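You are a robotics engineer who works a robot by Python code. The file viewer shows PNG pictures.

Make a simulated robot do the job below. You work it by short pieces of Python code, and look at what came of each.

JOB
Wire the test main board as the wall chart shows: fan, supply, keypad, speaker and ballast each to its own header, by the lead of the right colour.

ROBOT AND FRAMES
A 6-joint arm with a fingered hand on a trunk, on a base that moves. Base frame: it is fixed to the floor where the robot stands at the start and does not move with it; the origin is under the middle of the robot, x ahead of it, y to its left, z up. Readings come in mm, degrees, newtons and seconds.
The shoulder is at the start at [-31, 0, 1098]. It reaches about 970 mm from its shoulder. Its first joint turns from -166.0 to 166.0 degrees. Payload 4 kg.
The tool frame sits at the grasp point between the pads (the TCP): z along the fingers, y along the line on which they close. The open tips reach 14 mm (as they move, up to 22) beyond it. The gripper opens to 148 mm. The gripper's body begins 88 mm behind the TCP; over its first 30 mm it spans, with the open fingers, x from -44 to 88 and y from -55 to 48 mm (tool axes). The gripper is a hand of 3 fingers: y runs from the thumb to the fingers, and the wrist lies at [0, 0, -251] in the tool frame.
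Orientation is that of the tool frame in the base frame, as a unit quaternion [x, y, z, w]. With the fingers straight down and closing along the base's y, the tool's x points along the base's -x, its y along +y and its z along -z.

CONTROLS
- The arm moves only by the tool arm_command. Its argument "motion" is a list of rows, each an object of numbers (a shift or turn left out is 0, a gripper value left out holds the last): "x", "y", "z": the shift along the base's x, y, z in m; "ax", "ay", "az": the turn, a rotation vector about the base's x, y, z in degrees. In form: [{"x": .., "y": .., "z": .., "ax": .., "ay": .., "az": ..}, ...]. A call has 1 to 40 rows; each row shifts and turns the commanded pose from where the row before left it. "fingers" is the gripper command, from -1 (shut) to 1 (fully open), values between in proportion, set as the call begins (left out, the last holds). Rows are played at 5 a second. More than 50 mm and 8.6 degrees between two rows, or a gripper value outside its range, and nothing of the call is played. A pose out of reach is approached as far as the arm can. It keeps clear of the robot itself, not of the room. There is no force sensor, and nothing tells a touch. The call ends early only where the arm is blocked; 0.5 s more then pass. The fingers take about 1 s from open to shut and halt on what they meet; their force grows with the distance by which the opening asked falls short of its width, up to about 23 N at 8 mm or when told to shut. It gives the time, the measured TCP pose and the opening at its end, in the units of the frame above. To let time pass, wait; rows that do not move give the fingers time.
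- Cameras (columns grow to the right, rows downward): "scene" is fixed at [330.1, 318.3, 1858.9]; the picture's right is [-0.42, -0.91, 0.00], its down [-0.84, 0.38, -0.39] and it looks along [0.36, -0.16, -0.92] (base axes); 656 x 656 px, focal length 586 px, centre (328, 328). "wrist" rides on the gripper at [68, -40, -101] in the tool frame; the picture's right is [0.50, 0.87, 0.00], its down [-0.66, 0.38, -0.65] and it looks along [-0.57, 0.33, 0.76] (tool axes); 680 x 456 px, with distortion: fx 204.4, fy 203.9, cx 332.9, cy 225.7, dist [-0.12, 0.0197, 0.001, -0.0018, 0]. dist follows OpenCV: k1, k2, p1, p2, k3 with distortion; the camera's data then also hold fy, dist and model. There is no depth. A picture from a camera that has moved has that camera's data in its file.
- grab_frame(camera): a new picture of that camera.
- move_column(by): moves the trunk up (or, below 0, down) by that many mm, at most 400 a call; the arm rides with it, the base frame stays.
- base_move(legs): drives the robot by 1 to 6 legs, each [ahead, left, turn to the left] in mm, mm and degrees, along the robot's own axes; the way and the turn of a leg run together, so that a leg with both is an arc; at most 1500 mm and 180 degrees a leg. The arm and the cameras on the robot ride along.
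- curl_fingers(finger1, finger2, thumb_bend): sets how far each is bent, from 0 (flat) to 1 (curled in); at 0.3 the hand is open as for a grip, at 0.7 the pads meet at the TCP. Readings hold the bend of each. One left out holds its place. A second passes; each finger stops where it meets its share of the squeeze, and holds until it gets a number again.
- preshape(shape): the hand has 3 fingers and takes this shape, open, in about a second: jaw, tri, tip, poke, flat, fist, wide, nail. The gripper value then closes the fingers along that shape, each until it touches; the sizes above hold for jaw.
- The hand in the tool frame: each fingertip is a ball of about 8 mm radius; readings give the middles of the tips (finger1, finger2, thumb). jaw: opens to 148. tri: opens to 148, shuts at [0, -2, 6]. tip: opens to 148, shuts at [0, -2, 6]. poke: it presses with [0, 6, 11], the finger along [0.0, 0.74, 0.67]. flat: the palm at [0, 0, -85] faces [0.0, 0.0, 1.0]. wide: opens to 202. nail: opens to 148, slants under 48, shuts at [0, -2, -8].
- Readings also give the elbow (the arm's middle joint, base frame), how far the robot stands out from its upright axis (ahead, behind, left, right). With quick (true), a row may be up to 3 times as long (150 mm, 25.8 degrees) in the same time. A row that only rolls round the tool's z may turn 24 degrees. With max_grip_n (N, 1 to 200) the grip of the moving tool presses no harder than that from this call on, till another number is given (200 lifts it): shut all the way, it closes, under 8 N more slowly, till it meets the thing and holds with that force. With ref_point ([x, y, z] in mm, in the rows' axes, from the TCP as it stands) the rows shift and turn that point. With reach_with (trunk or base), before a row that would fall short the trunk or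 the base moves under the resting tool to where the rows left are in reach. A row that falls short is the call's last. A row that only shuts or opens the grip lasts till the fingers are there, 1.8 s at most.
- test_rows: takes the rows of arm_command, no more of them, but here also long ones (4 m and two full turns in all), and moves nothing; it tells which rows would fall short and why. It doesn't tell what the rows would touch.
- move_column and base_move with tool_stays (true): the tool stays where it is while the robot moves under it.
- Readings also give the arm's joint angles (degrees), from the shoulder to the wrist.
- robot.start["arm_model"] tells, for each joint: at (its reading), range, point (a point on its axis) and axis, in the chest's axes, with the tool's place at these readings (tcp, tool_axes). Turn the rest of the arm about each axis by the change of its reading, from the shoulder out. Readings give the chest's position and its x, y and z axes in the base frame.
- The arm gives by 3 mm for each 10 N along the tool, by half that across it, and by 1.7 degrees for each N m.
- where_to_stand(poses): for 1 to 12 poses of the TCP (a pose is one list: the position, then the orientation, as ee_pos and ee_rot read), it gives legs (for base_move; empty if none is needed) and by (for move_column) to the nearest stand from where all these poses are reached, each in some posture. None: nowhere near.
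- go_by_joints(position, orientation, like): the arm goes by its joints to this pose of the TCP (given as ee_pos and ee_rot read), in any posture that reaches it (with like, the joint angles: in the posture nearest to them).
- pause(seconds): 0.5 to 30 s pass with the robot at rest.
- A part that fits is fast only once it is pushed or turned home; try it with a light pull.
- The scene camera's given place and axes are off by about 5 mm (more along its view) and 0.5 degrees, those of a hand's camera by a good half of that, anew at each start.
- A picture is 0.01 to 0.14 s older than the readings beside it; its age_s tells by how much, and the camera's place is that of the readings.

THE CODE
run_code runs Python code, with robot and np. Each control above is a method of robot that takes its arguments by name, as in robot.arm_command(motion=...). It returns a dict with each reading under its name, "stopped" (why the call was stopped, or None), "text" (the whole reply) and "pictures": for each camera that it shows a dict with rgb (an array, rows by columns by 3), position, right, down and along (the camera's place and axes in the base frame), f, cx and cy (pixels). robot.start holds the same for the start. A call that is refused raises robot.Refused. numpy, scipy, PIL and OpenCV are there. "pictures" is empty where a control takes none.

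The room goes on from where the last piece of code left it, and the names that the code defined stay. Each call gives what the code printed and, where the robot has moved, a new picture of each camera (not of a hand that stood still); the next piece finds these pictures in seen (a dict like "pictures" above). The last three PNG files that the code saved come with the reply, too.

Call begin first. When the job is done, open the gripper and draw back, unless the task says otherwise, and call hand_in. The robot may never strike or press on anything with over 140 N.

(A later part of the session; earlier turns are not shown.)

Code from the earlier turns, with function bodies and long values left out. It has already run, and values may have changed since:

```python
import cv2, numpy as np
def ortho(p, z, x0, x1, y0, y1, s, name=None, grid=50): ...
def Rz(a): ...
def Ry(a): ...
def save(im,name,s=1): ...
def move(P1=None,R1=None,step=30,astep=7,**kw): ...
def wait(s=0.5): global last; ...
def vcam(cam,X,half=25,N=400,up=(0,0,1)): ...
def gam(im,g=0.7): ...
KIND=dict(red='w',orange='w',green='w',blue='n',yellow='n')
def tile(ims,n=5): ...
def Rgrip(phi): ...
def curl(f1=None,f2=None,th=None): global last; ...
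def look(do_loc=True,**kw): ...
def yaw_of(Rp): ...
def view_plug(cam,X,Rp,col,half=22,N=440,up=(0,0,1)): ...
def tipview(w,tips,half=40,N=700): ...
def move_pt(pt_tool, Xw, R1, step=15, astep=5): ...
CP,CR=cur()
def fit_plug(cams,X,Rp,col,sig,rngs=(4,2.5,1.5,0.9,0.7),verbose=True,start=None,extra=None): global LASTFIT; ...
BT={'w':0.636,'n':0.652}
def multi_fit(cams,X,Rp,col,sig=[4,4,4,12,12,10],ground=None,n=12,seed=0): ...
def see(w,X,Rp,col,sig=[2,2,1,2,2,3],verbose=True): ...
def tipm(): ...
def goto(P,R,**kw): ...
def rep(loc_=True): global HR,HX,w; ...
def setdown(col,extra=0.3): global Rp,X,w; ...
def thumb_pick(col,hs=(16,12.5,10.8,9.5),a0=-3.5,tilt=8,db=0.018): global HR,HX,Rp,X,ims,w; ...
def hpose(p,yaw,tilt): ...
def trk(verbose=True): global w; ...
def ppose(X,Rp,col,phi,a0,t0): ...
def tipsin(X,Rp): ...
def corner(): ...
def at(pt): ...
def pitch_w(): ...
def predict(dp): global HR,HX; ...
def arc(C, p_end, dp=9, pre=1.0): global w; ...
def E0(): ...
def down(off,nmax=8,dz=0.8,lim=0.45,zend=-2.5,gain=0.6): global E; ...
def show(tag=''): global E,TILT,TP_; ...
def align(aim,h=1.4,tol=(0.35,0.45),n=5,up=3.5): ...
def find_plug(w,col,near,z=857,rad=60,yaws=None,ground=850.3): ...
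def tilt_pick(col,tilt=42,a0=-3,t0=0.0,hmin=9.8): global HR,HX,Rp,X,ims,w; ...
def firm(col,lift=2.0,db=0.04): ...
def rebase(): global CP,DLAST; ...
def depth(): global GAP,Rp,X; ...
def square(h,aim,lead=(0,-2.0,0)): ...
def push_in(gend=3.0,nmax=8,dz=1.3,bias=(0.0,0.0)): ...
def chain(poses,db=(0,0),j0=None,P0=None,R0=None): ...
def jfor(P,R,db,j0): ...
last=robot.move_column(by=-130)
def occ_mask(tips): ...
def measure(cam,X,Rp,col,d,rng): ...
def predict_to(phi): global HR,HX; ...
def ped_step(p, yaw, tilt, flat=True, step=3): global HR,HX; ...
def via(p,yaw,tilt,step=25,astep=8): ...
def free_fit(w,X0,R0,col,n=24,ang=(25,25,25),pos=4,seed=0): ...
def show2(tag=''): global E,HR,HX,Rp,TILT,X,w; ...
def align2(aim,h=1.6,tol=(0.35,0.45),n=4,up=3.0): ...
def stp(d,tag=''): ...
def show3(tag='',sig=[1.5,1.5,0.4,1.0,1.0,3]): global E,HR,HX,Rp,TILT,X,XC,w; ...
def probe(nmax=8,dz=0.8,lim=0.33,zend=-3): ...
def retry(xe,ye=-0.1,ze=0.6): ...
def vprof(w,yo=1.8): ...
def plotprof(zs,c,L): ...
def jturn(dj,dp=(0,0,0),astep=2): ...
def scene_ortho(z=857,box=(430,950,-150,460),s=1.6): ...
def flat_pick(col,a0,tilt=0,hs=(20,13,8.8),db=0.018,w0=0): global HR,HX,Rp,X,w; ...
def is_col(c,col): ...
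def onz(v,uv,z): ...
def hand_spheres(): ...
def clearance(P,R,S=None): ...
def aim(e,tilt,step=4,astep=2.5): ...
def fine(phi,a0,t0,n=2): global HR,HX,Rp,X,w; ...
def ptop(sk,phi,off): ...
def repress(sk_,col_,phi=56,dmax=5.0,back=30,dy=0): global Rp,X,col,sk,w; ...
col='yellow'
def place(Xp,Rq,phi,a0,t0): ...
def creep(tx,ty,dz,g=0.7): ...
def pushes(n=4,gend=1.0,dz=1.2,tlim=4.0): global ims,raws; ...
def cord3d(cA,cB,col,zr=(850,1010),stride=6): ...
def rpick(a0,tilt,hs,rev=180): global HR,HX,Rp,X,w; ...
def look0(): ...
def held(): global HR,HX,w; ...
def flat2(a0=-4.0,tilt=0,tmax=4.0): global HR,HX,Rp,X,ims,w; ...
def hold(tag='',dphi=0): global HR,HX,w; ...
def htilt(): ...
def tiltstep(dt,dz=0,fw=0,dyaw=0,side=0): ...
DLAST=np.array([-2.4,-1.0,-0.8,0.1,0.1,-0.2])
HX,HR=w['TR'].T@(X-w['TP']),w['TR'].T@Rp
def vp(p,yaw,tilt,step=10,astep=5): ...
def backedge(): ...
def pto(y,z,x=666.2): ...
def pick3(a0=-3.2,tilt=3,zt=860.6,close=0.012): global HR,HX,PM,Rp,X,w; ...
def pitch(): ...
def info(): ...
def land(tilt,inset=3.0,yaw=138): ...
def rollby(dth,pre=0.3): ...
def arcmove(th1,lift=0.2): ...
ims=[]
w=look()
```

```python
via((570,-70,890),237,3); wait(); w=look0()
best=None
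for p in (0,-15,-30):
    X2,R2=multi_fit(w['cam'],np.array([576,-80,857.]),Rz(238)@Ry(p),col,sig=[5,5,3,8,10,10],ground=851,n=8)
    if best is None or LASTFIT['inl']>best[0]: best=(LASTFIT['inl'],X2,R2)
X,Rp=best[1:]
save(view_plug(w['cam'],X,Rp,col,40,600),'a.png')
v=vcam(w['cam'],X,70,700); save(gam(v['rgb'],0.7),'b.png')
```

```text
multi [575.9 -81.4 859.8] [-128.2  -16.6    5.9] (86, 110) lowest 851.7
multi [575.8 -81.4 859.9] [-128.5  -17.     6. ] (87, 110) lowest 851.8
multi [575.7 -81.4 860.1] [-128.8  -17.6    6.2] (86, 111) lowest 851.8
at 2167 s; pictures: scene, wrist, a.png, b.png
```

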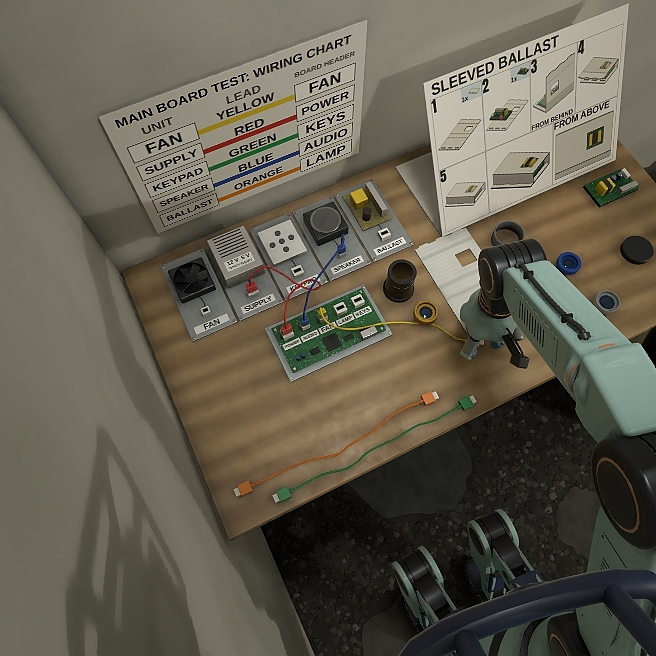

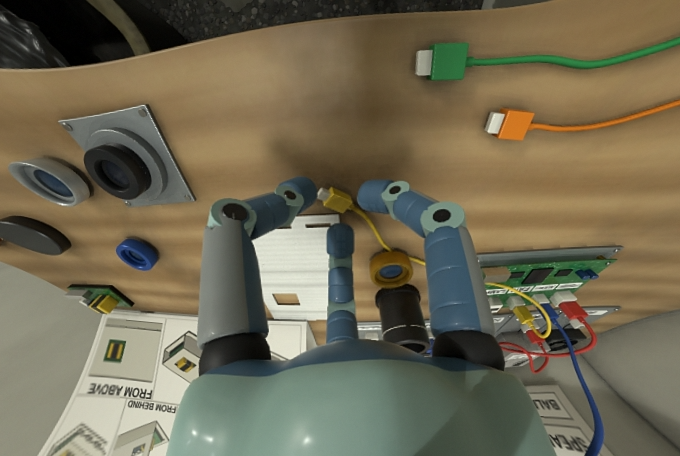

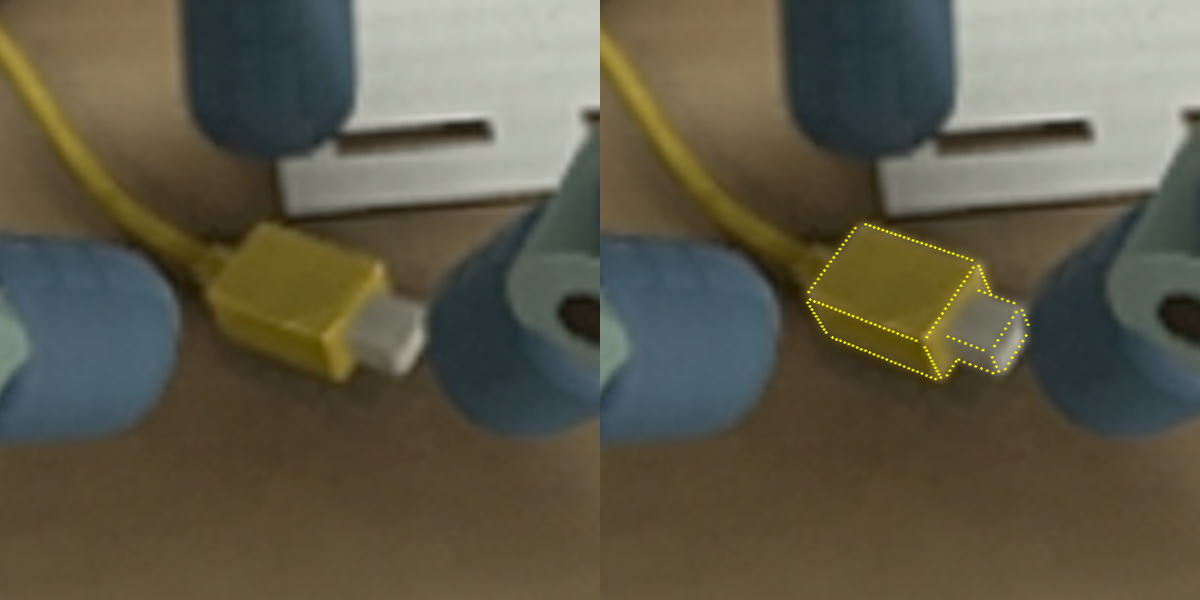

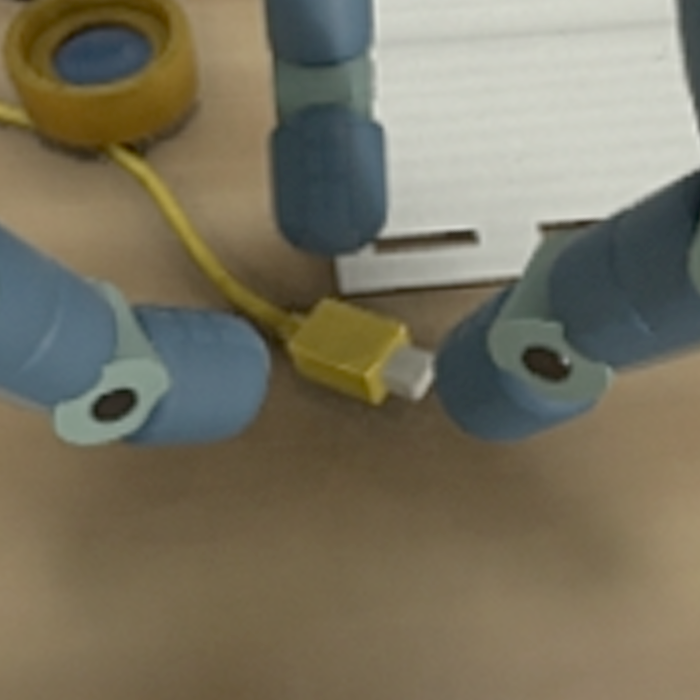

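```python
XY_,RY_=X.copy(),Rp.copy()
col='orange'; b=BT[KIND[col]]
curl(b-0.022,b-0.022,0.6)
via((560,-30,900),250,3); via((515,48,890),270,2); wait(); w=look0()
X,Rp=multi_fit(w['cam'],np.array([514,45,856.]),Rz(270),col,sig=[5,5,2,5,5,8],ground=851,n=8)
flat2(a0=-2.0,tilt=1,tmax=4.0)
```

```text
multi [513.   43.7 855.7] [-92.6  -1.1   3.6] (88, 99) lowest 850.2
  see [513.2  44.2 855.7] [-93.2  -1.6   4.6] 71 79
    [[-2.3, -19.1, 18.8], [-4.1, 22.5, 15.0]] [-0.5 -2.2 -1. ]
  see [513.5  44.5 855.9] [-93.8  -2.    3.9] 60 74
    [[-2.6, -20.1, 10.5], [-4.4, 21.6, 7.2]] [-0.7 -1.9 -0.7]
  see [513.9  44.  855.7] [-93.8  -2.3   4.2] 67 77
    [[-2.9, -19.7, 7.5], [-2.9, 19.7, 5.2]] [[20.0, 11.7, 7.0], [-19.5, 11.5, 6.4]]
  see [513.7  43.2 855.5] [-93.6  -2.4   4.7] 70 82
    [[-3.6, -19.8, 7.6], [-3.8, 19.9, 4.4]] [[20.3, 11.5, 6.4], [-19.5, 11.5, 6.4]] [-0.8 -1.1 -0.2]
  see [513.8  43.4 855.3] [-93.3  -2.1   5. ] 72 83
    [[-3.6, -19.9, 7.0], [-3.5, 19.7, 3.5]] [[20.3, 11.5, 6.4], [-19.5, 11.5, 6.4]] [-1.8 -0.9  0.7]
  see [513.7  42.5 855. ] [-93.3  -2.3   4.8] 70 83
    [[-4.5, -19.8, 6.3], [-4.4, 19.8, 3.0]] [[20.3, 11.5, 6.4], [-19.5, 11.5, 6.4]] [-1.9  0.9  0.3]
  see [514.3  41.9 854.6] [-93.8  -2.6   4.9] 77 87
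    [[-4.8, -20.6, 5.9], [-5.1, 19.1, 2.5]] [[20.3, 11.5, 6.4], [-19.5, 11.5, 6.4]] [-0.9 -0.   0.2]
at 2180 s; pictures: scene, wrist, b.png
```

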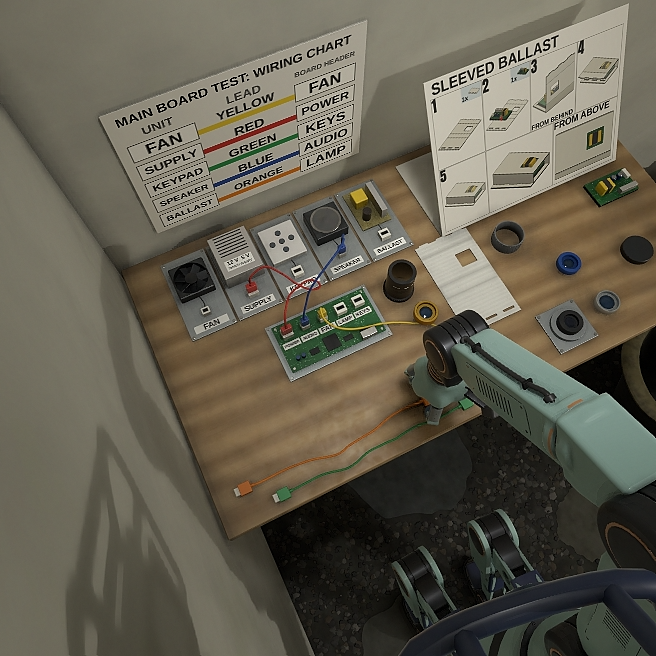

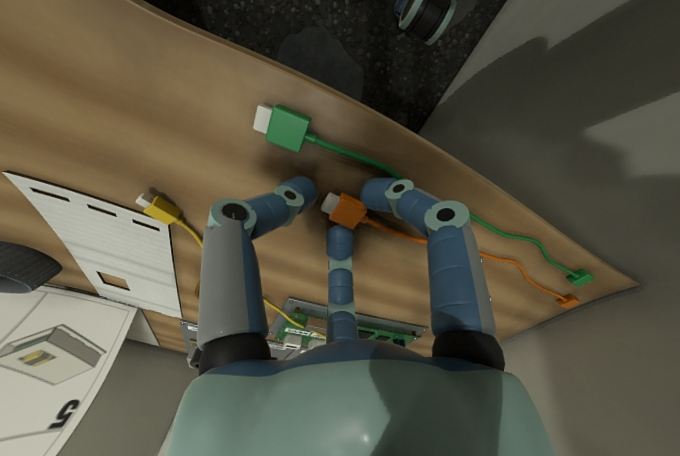

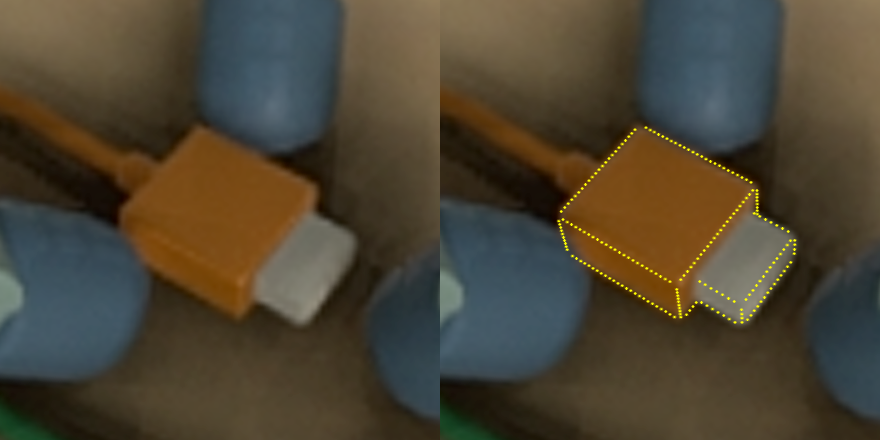

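```python
ims=[]
curl(b+0.012,b+0.012,0.6); wait(); held(); print(last['fingertips'][:2],last['bend'])
move(CP+[0,0,3],step=2); wait(); held(); print(last['fingertips'][:2])
save(tile(ims,2),'a.png')
```

```text
held [-0.1  6.2 11.5] inl 67 tips [[-2.9, -16.1, 7.7], [-3.4, 17.1, 4.7]] world [513.8  41.8 853.5] [-95.2  -3.4   4.9]
[[16.4, 9.9, 5.3], [-16.9, 9.4, 5.5]] [0.64, 0.64, 0.6]
held [-0.3  6.5 11.9] inl 60 tips [[-3.0, -16.1, 8.1], [-3.4, 17.1, 4.8]] world [513.9  42.  856.2] [-94.9  -0.7   5.4]
[[16.4, 9.9, 5.3], [-16.9, 9.4, 5.5]]
at 2183 s; pictures: scene, wrist, a.png
```

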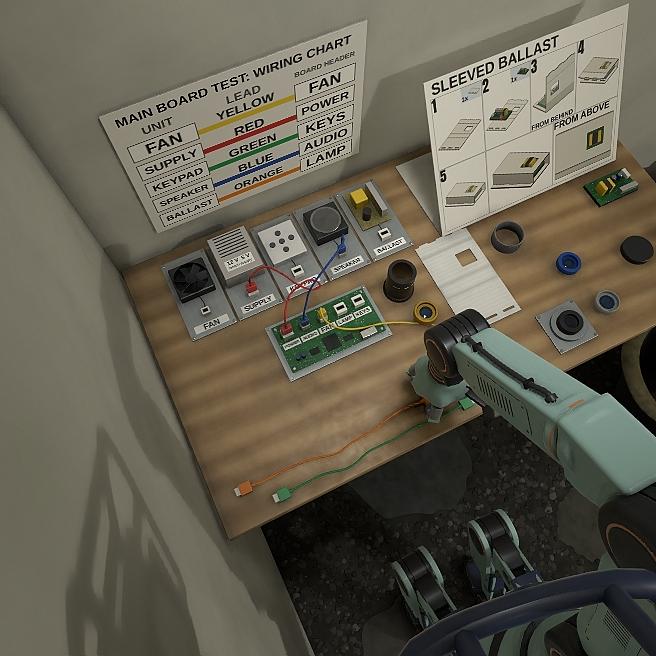

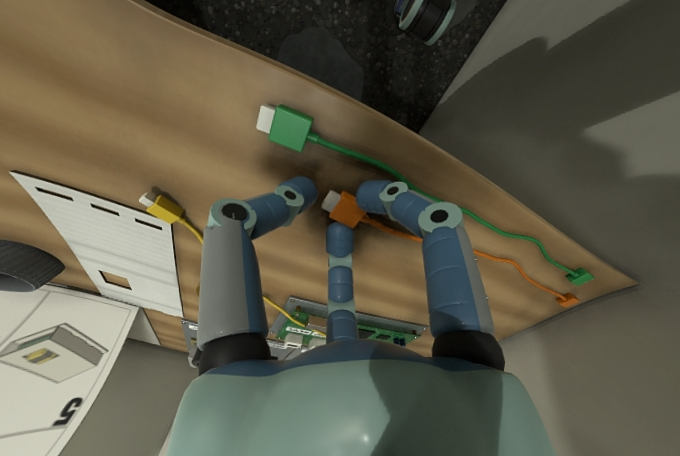

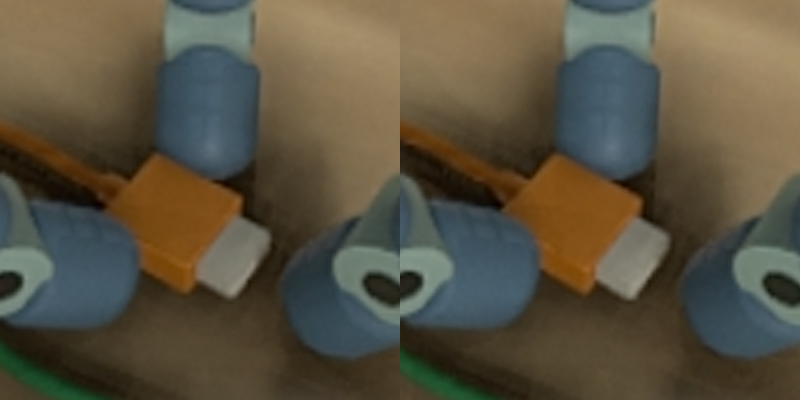

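```python
ims=[]
for tgt,yw in (((530,10),268),((565,-16),262)):
    R1=Rz(yw)@Rgrip(1).T; p0=CP+CR@HX; cur_=at(HX)
    move_pt(HX,p0+[tgt[0]-cur_[0],tgt[1]-cur_[1],0],R1,step=5,astep=3); wait(); held(); print(last['fingertips'][:2])
save(tile(ims,2),'a.png')
```

```text
held [-0.3  6.6 12. ] inl 64 tips [[-2.9, -16.1, 8.1], [-3.4, 17.0, 5.0]] world [530.   10.1 856.1] [-93.8  -0.4   5.1]
[[16.4, 9.9, 5.3], [-16.9, 9.4, 5.5]]
held [-0.4  6.6 12. ] inl 61 tips [[-3.3, -16.1, 8.2], [-3.1, 17.0, 4.9]] world [565.1 -16.  856.1] [-98.7  -0.1   5.3]
[[16.4, 9.9, 5.3], [-16.9, 9.4, 5.5]]
at 2188 s; pictures: scene, wrist, a.png
```

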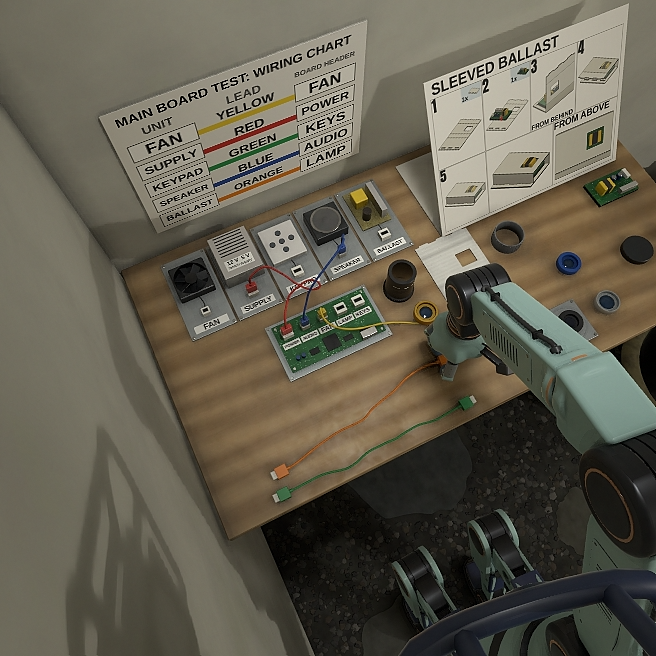

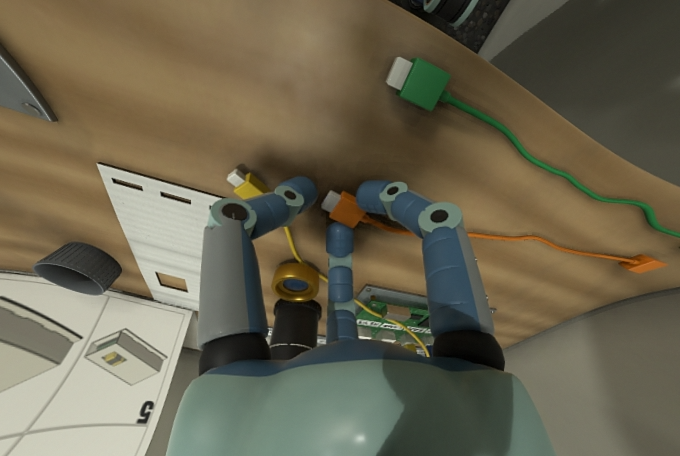

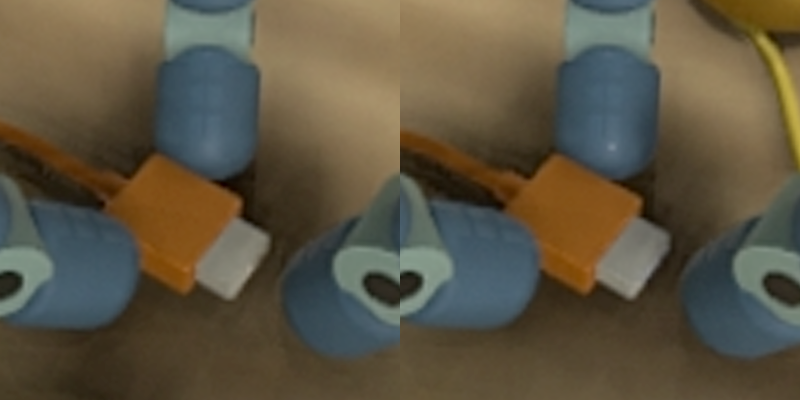

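```python
ims=[]
move(CP+[0,0,-2],step=2); wait(); curl(b-0.02,b-0.02,0.6); wait(); move(CP+[0,0,22],step=6); wait(); w=look0()
XO,RO=multi_fit(w['cam'],np.array([565,-16,855.5]),Rz(262),col,sig=[4,4,2,5,5,8],ground=850.6,n=8)
ims.append(tipview(w,[],60,500))
col='yellow'; b=BT[KIND[col]]; curl(b-0.022,b-0.022,0.6)
via((572,-60,888),245,6); via((577,-79,880),232,10); wait(); w=look0()
X,Rp=multi_fit(w['cam'],XY_,RY_,col,sig=[4,4,3,6,8,8],ground=850.8,n=8); print(tipsin(X,Rp))
ims.append(tipview(w,[],60,500)); save(tile(ims,2),'a.png'); save(view_plug(w['cam'],X,Rp,col,30,440),'b.png')
```

```text
multi [563.9 -15.4 856.2] [-97.6  -1.7   4.8] (79, 88) lowest 850.3
multi [574.4 -80.4 859.4] [-130.1  -19.1    5.4] (73, 81) lowest 851.0
[[5.0, -14.8, 22.0], [3.2, 20.9, 18.3]]
at 2195 s; pictures: scene, wrist, a.png, b.png
```

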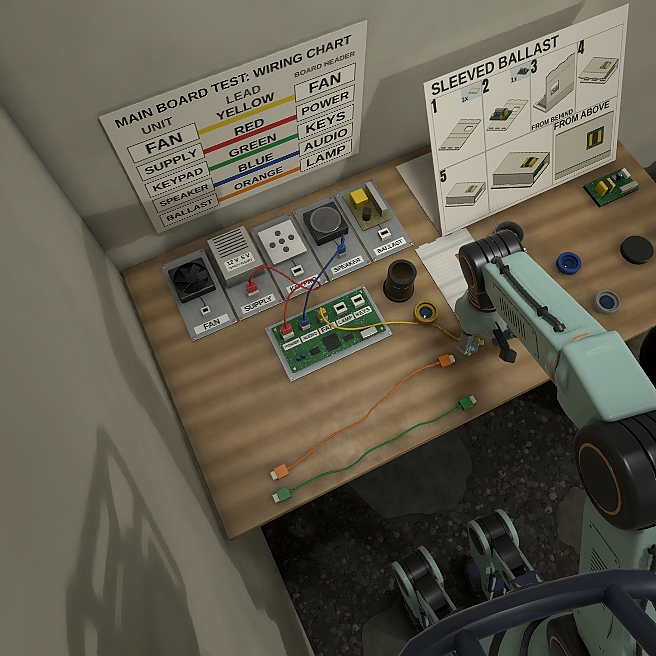

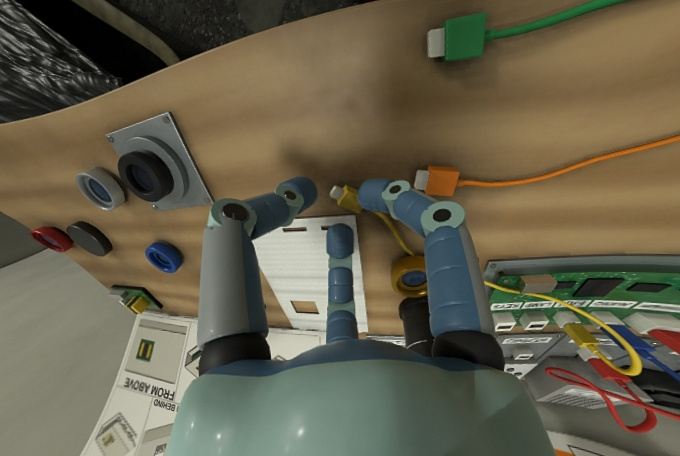

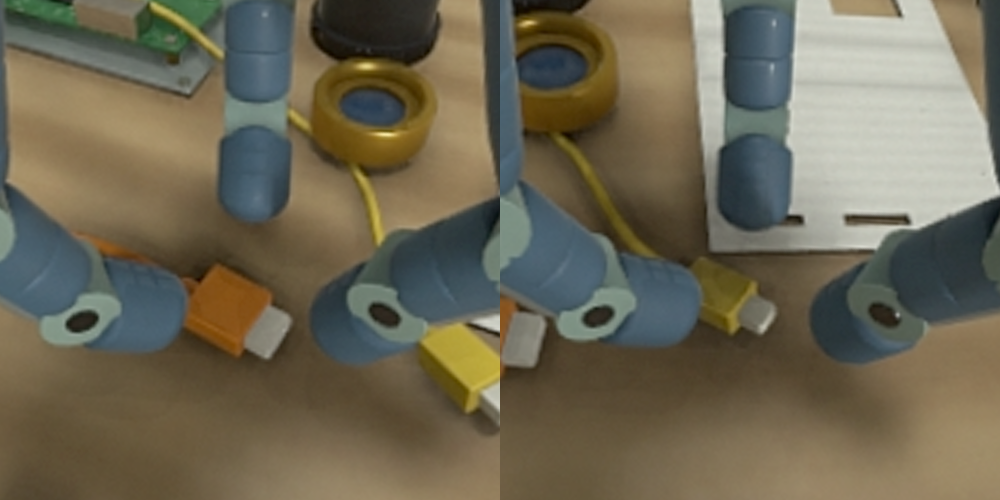

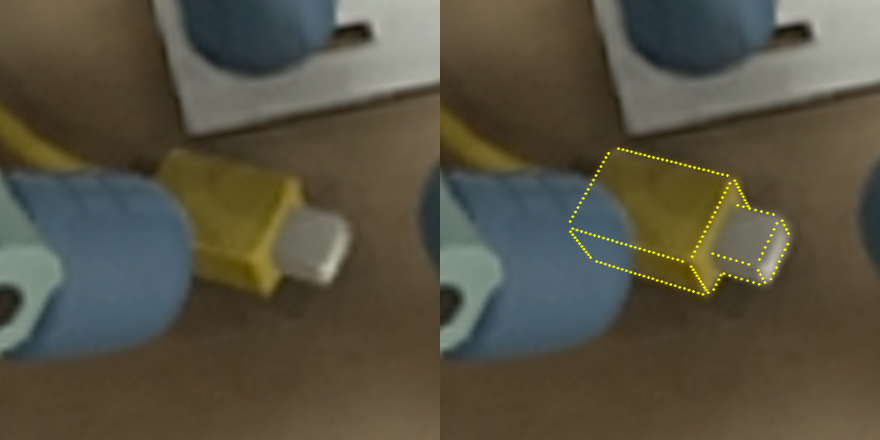

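```python
ims=[]
def gp(X,Rp,a0,t0,tilt,dz=0):
    Rt=Rz(yaw_of(Rp))@Rgrip(tilt).T; p=X+Rp@[a0,0,t0]+[0,0,dz]; return p,Rt
for dz in (9,3):
    p,Rt=gp(X,Rp,-1,2,20,dz); move_pt(tipm(),p-DLAST[:3],Rt,step=4,astep=4); wait(); w=look0(); X,Rp=see(w,X,Rp,col); print(tipsin(X,Rp),at(tipm()).round(1))
curl(b-0.008,b-0.008,0.6); wait(); w=look0()
for i in range(2):
    p,Rt=gp(X,Rp,-1,2,20,0); move(CP+0.9*(p-at(tipm())),step=2); wait(); w=look0(); X,Rp=see(w,X,Rp,col); print(tipsin(X,Rp),at(tipm()).round(1),last['fingertips'][:2])
HX,HR=w['TR'].T@(X-w['TP']),w['TR'].T@Rp
save(view_plug(w['cam'],X,Rp,col,30,440),'b.png')
```

```text
see [573.9 -80.4 858.9] [-129.7  -19.3    5.6] 66 76
[[2.0, -16.5, 13.3], [1.8, 19.1, 8.8]] [575.3 -79.1 870. ]
  see [574.  -80.7 858.2] [-130.3  -18.7    2.8] 64 80
[[0.4, -18.1, 6.8], [-0.4, 17.7, 4.3]] [574.8 -79.  863.4]
  see [571.5 -80.2 858.4] [-133.   -18.1    4.5] 59 71
[[-1.7, -14.2, 3.2], [-4.3, 19.4, 1.4]] [575.8 -79.2 859.8] [[16.9, 9.6, 6.1], [-16.8, 10.4, 5.7]]
  see [572.1 -78.9 858.2] [-133.9  -18.4    5.5] 50 65
[[1.6, -16.0, 2.8], [-1.7, 17.8, -0.1]] [573.  -79.1 859.6] [[16.9, 9.6, 6.1], [-17.2, 10.7, 6.5]]
at 2202 s; pictures: scene, wrist, b.png
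```

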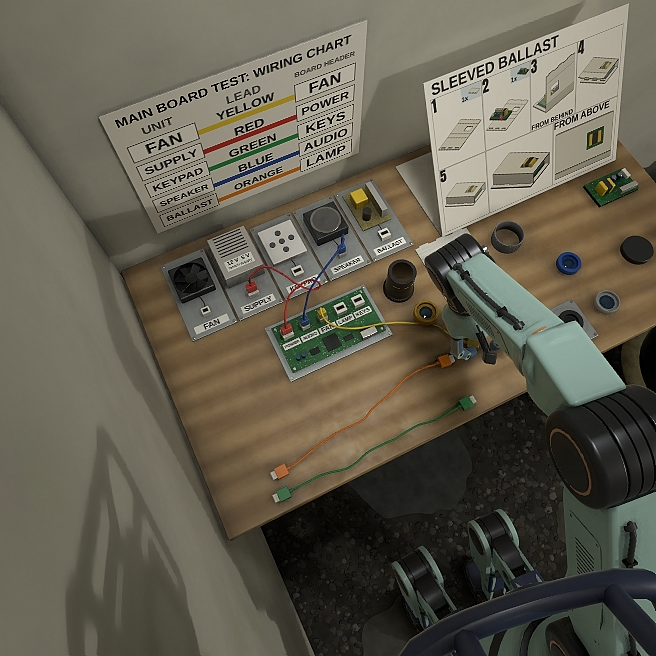

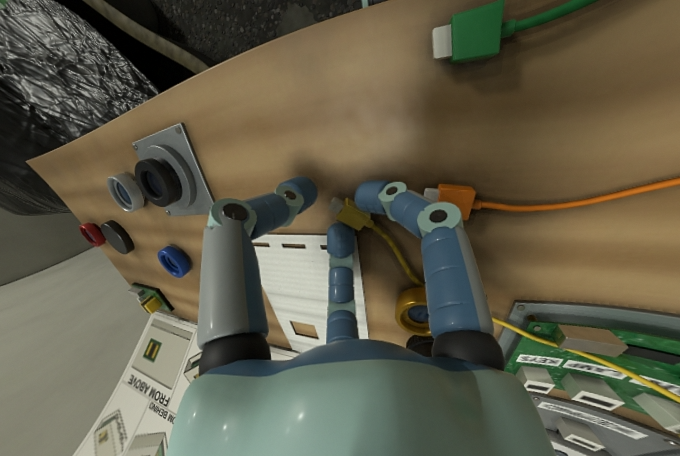

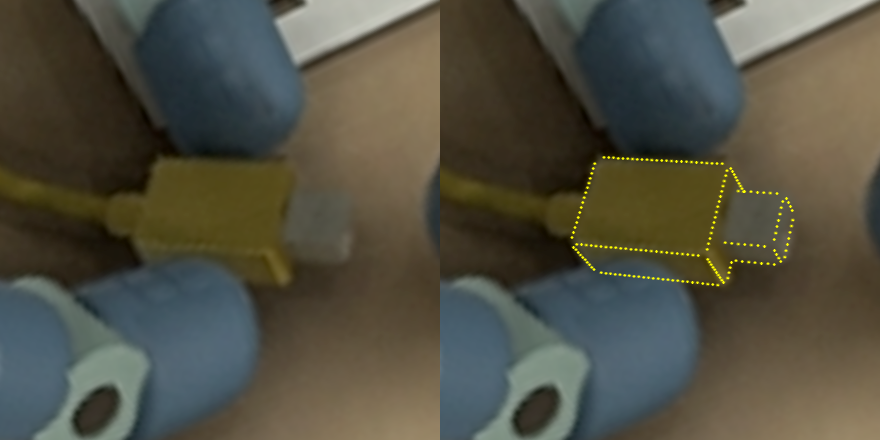

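```python
ims=[]
move(CP+[0,0,1.3]); wait(); w=look0(); X,Rp=see(w,X,Rp,col); print(tipsin(X,Rp),last['fingertips'][:2])
HX,HR=w['TR'].T@(X-w['TP']),w['TR'].T@Rp
curl(b+0.012,b+0.012,0.6); wait(); held(); print(last['fingertips'][:2],last['bend'])
move(CP+[0,0,4],step=2); wait(); held(); print(last['fingertips'][:2])
save(tile(ims,2),'a.png')
```

```text
see [571.8 -78.8 858.7] [-133.   -18.9    5.2] 48 63
[[1.5, -15.7, 3.6], [-1.3, 18.2, 0.7]] [[16.9, 9.6, 6.1], [-17.2, 10.7, 6.5]]
held [-0.7 10.9 10.2] inl 33 tips [[3.7, -12.6, 5.2], [2.3, 13.6, 4.7]] world [573.  -79.9 856.9] [-133.9  -17.2    3.6]
[[12.3, 7.9, 5.7], [-13.9, 7.5, 5.1]] [0.66, 0.66, 0.6]
held [-1.2 11.2 10.9] inl 35 tips [[3.8, -12.9, 6.1], [2.8, 13.2, 5.2]] world [573.4 -80.1 860.2] [-133.1  -17.2    4.2]
[[12.3, 7.9, 5.7], [-13.9, 7.5, 5.1]]
at 2206 s; pictures: scene, wrist, a.png
```

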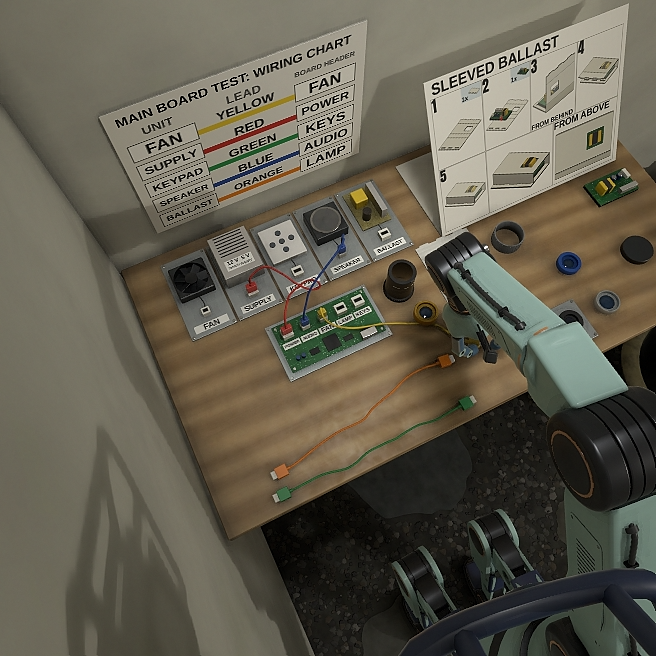

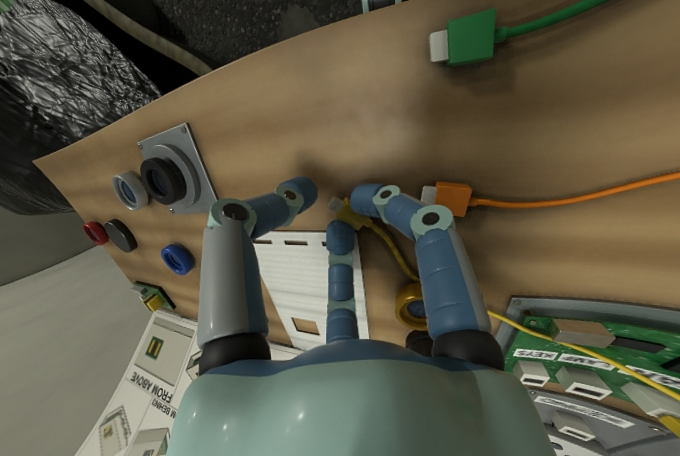

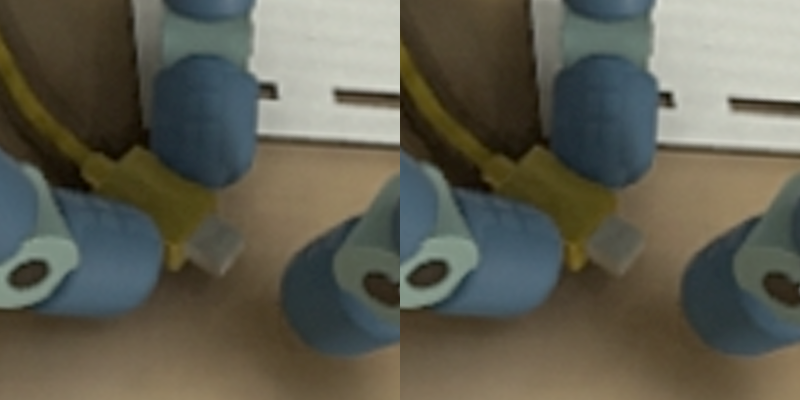

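```python
ims=[]
vp((570,-80,885),227,5,step=4,astep=3); wait(); held()
vp((527,-53,885),226,0,step=5,astep=3); wait(); held(); print(last['fingertips'][:2])
ims.append(gam(vcam(w['cam'],[560,-20,860],70,400)['rgb'],0.7))
save(tile(ims,3),'a.png'); save(scene_ortho(box=(430,800,-150,250),s=2.4),'b.png')
```

```text
held [-1.2 11.2 11.7] inl 32 tips [[4.5, -13.3, 5.1], [3.4, 13.3, 5.4]] world [572.6 -79.  878.9] [-137.9  -11.7    4.3]
held [-1.4 11.6 11.7] inl 36 tips [[4.7, -13.4, 5.2], [3.5, 13.2, 5.6]] world [530.4 -51.5 879.2] [-139.1   -3.8    3.5]
[[12.7, 8.4, 7.1], [-13.9, 7.5, 5.1]]
at 2211 s; pictures: scene, wrist, a.png, b.png
```

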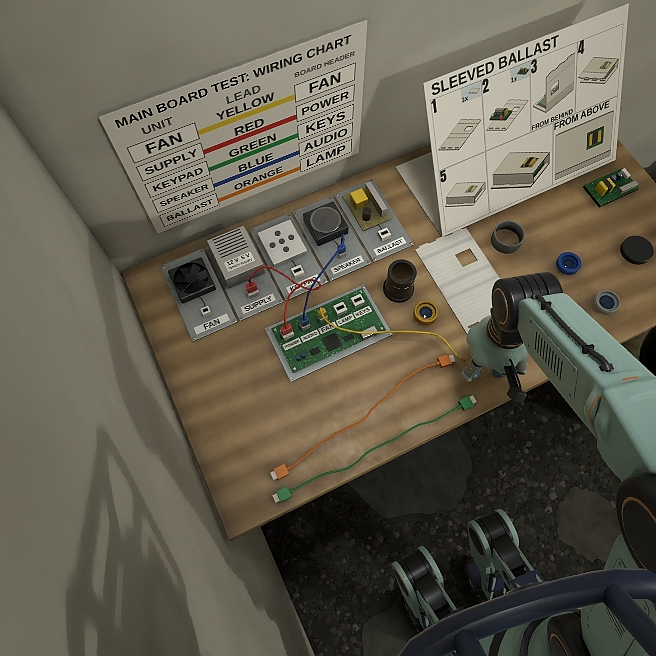

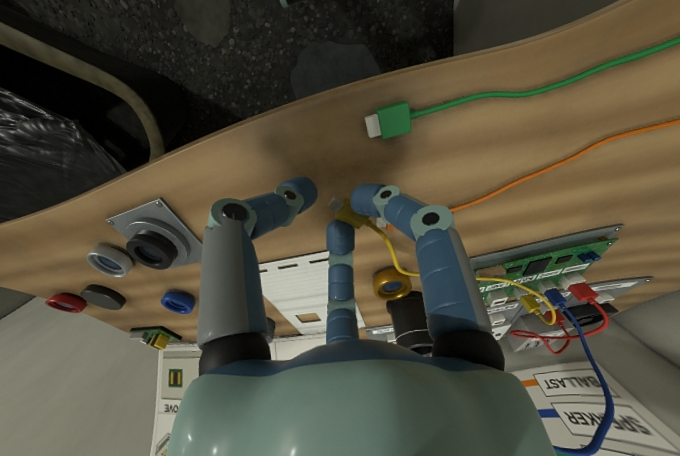

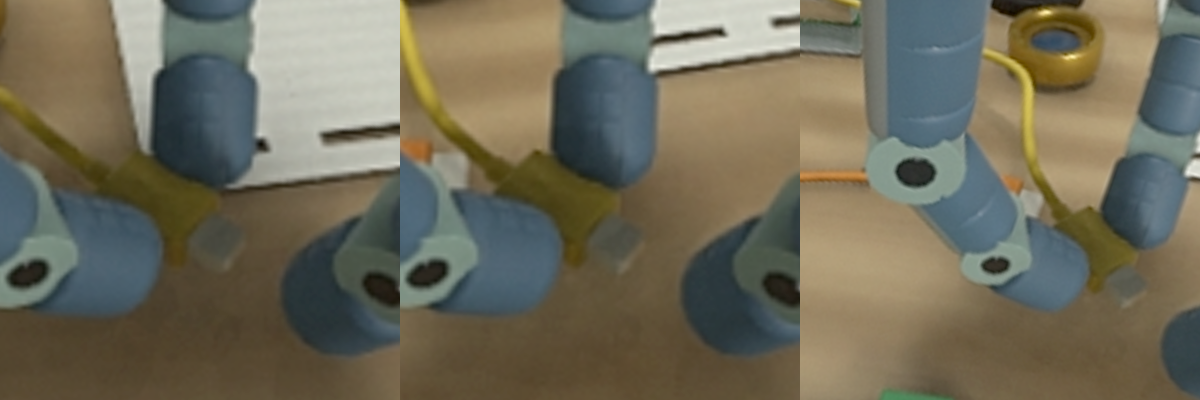

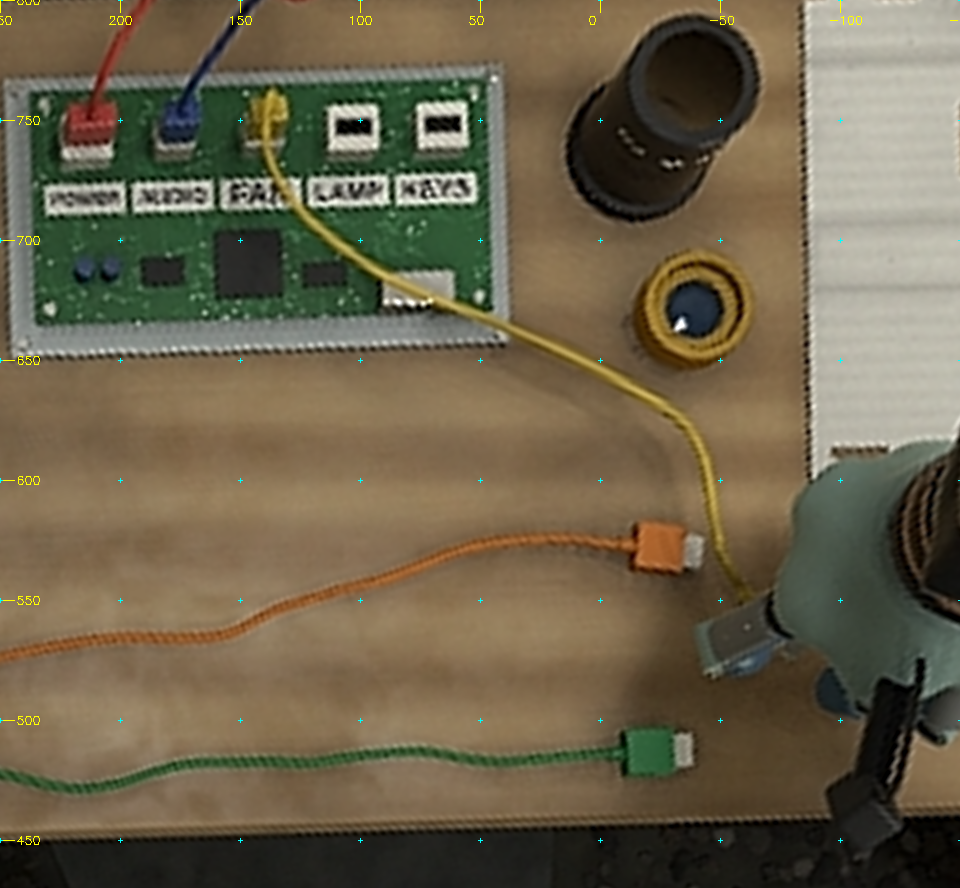

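```python
ims=[]
vp((526,-32,885),212,-18,step=5,astep=3); wait(); held(); print(last['fingertips'])
sc=robot.grab_frame(camera='scene')['pictures']['scene']
pts=cord3d(w['cam'],sc,'yellow',zr=(850,940),stride=6)
print(pts[np.argsort(pts[:,0])].round(0))
ims.append(gam(vcam(w['cam'],[560,-20,860],70,400)['rgb'],0.7))
save(tile(ims,2),'a.png'); save(ortho(sc,857,430,800,-150,250,2.4),'b.png')
```

```text
held [-1.  10.7 10.8] inl 36 tips [[2.4, -13.4, 4.7], [2.6, 13.3, 5.1]] world [529.9 -30.8 881.1] [-149.5   21.9    3. ]
[[12.7, 8.4, 7.1], [-13.9, 7.5, 5.1], [0.0, -27.5, 6.2]]
[[ 412. -178.  858.    4.]
 [ 478.  -17.  857.    4.]
 [ 478.  -16.  869.    5.]
 [ 479.  -14.  865.   20.]
 [ 479.  -21.  851.    2.]
 [ 482.  -10.  856.    9.]
 [ 483.   -9.  859.   12.]
 [ 486.   -3.  861.   15.]
 [ 486.   -5.  857.   16.]
 [ 486.  -19.  861.   20.]
 [ 542.  -40.  873.    7.]
 [ 545.  -45.  862.    7.]
 [ 634.  -12.  886.    2.]
 [ 655.   -9.  893.    3.]
 [ 657.  -10.  888.    4.]
 [ 702.  128.  868.    3.]
 [ 702.  144.  898.   30.]
 [ 704.  114.  865.    3.]
 [ 705.  140.  887.   30.]
 [ 713.  143.  890.   61.]
 [ 713.  126.  864.   61.]
 [ 716.  141.  896.   63.]
 [ 745.  164.  893.    4.]
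 [ 755.  160.  871.    3.]]
at 2214 s; pictures: scene, wrist, a.png, b.png
```

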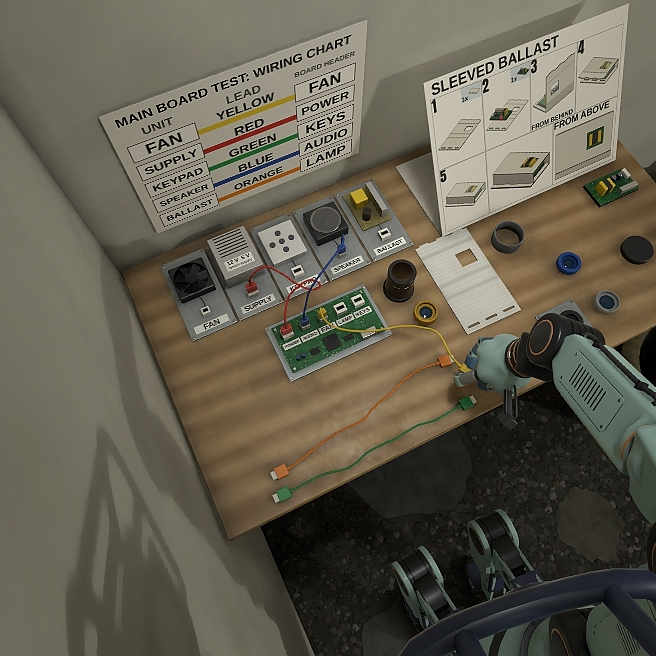

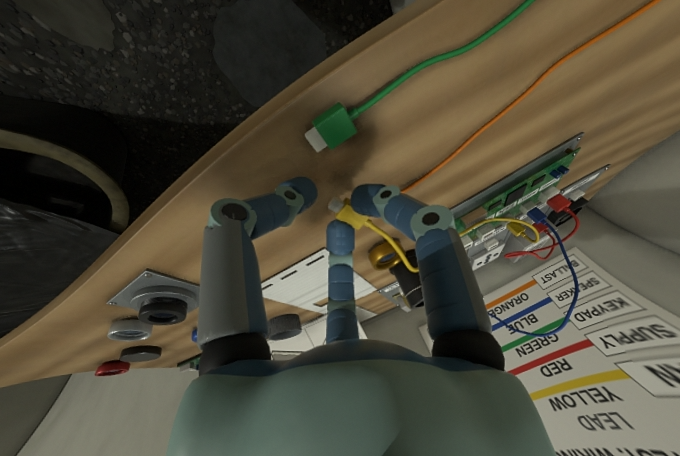

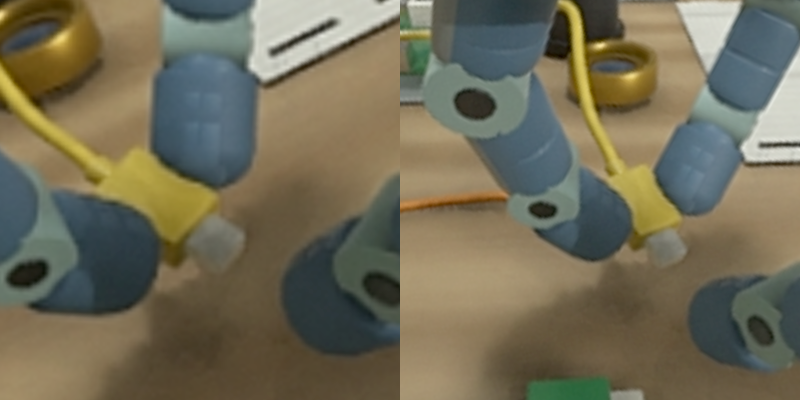

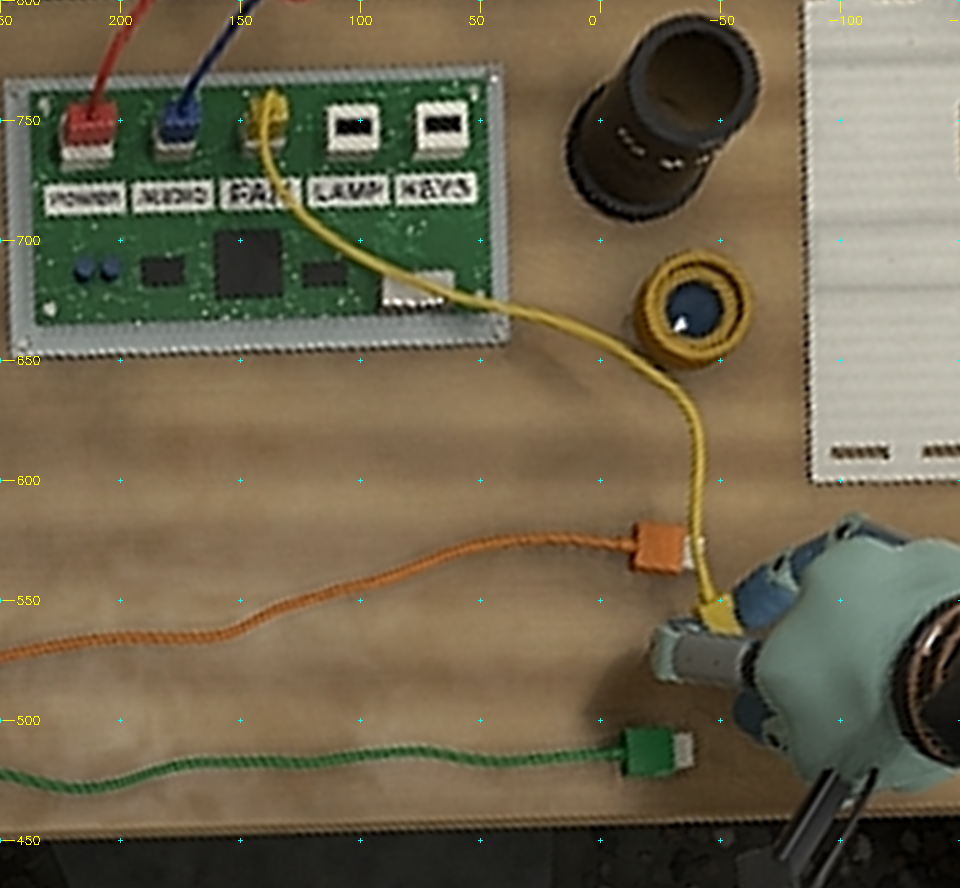

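```python
ims=[]
vp((529,-27,872),205,-18,step=3,astep=3); wait(); held(); print(last['fingertips'])
curl(b-0.002,b-0.002,0.6); wait(); w=look0(); ims.append(tipview(w,[],35,400))
curl(b-0.02,b-0.02,0.6); wait(); w=look0(); ims.append(tipview(w,[],35,400))
X0,R0=at(HX),w['TR']@HR
vp((531,-26,880),205,5,step=3,astep=4); wait(); w=look0(); ims.append(tipview(w,[],35,400))
best=None
for p in (0,12,24):
    X2,R2=multi_fit(w['cam'],np.r_[X0[:2],856+p*0.2],Rz(yaw_of(R0))@Ry(p),col,sig=[6,6,3,12,10,14],ground=851,n=10)
    if best is None or LASTFIT['inl']>best[0]: best=(LASTFIT['inl'],X2,R2)
X,Rp=best[1:]
save(tile(ims,4),'a.png'); save(view_plug(w['cam'],X,Rp,col,45,500),'b.png')
```

```text
held [-0.9 10.4 10.7] inl 36 tips [[2.3, -13.3, 4.4], [2.2, 13.4, 5.0]] world [532.7 -26.4 868.2] [-157.1   20.9    2.5]
[[12.7, 8.4, 7.1], [-13.9, 7.5, 5.1], [0.0, -27.5, 6.2]]
multi [531.7 -22.9 858. ] [-173.7    9.5    5.9] (39, 42) lowest 851.0
multi [531.2 -22.6 858.8] [-172.1   13.8    5.7] (38, 45) lowest 851.1
multi [530.9 -22.  859.9] [-169.7   19.8   -2.8] (31, 41) lowest 851.0
at 2220 s; pictures: scene, wrist, a.png, b.png
```

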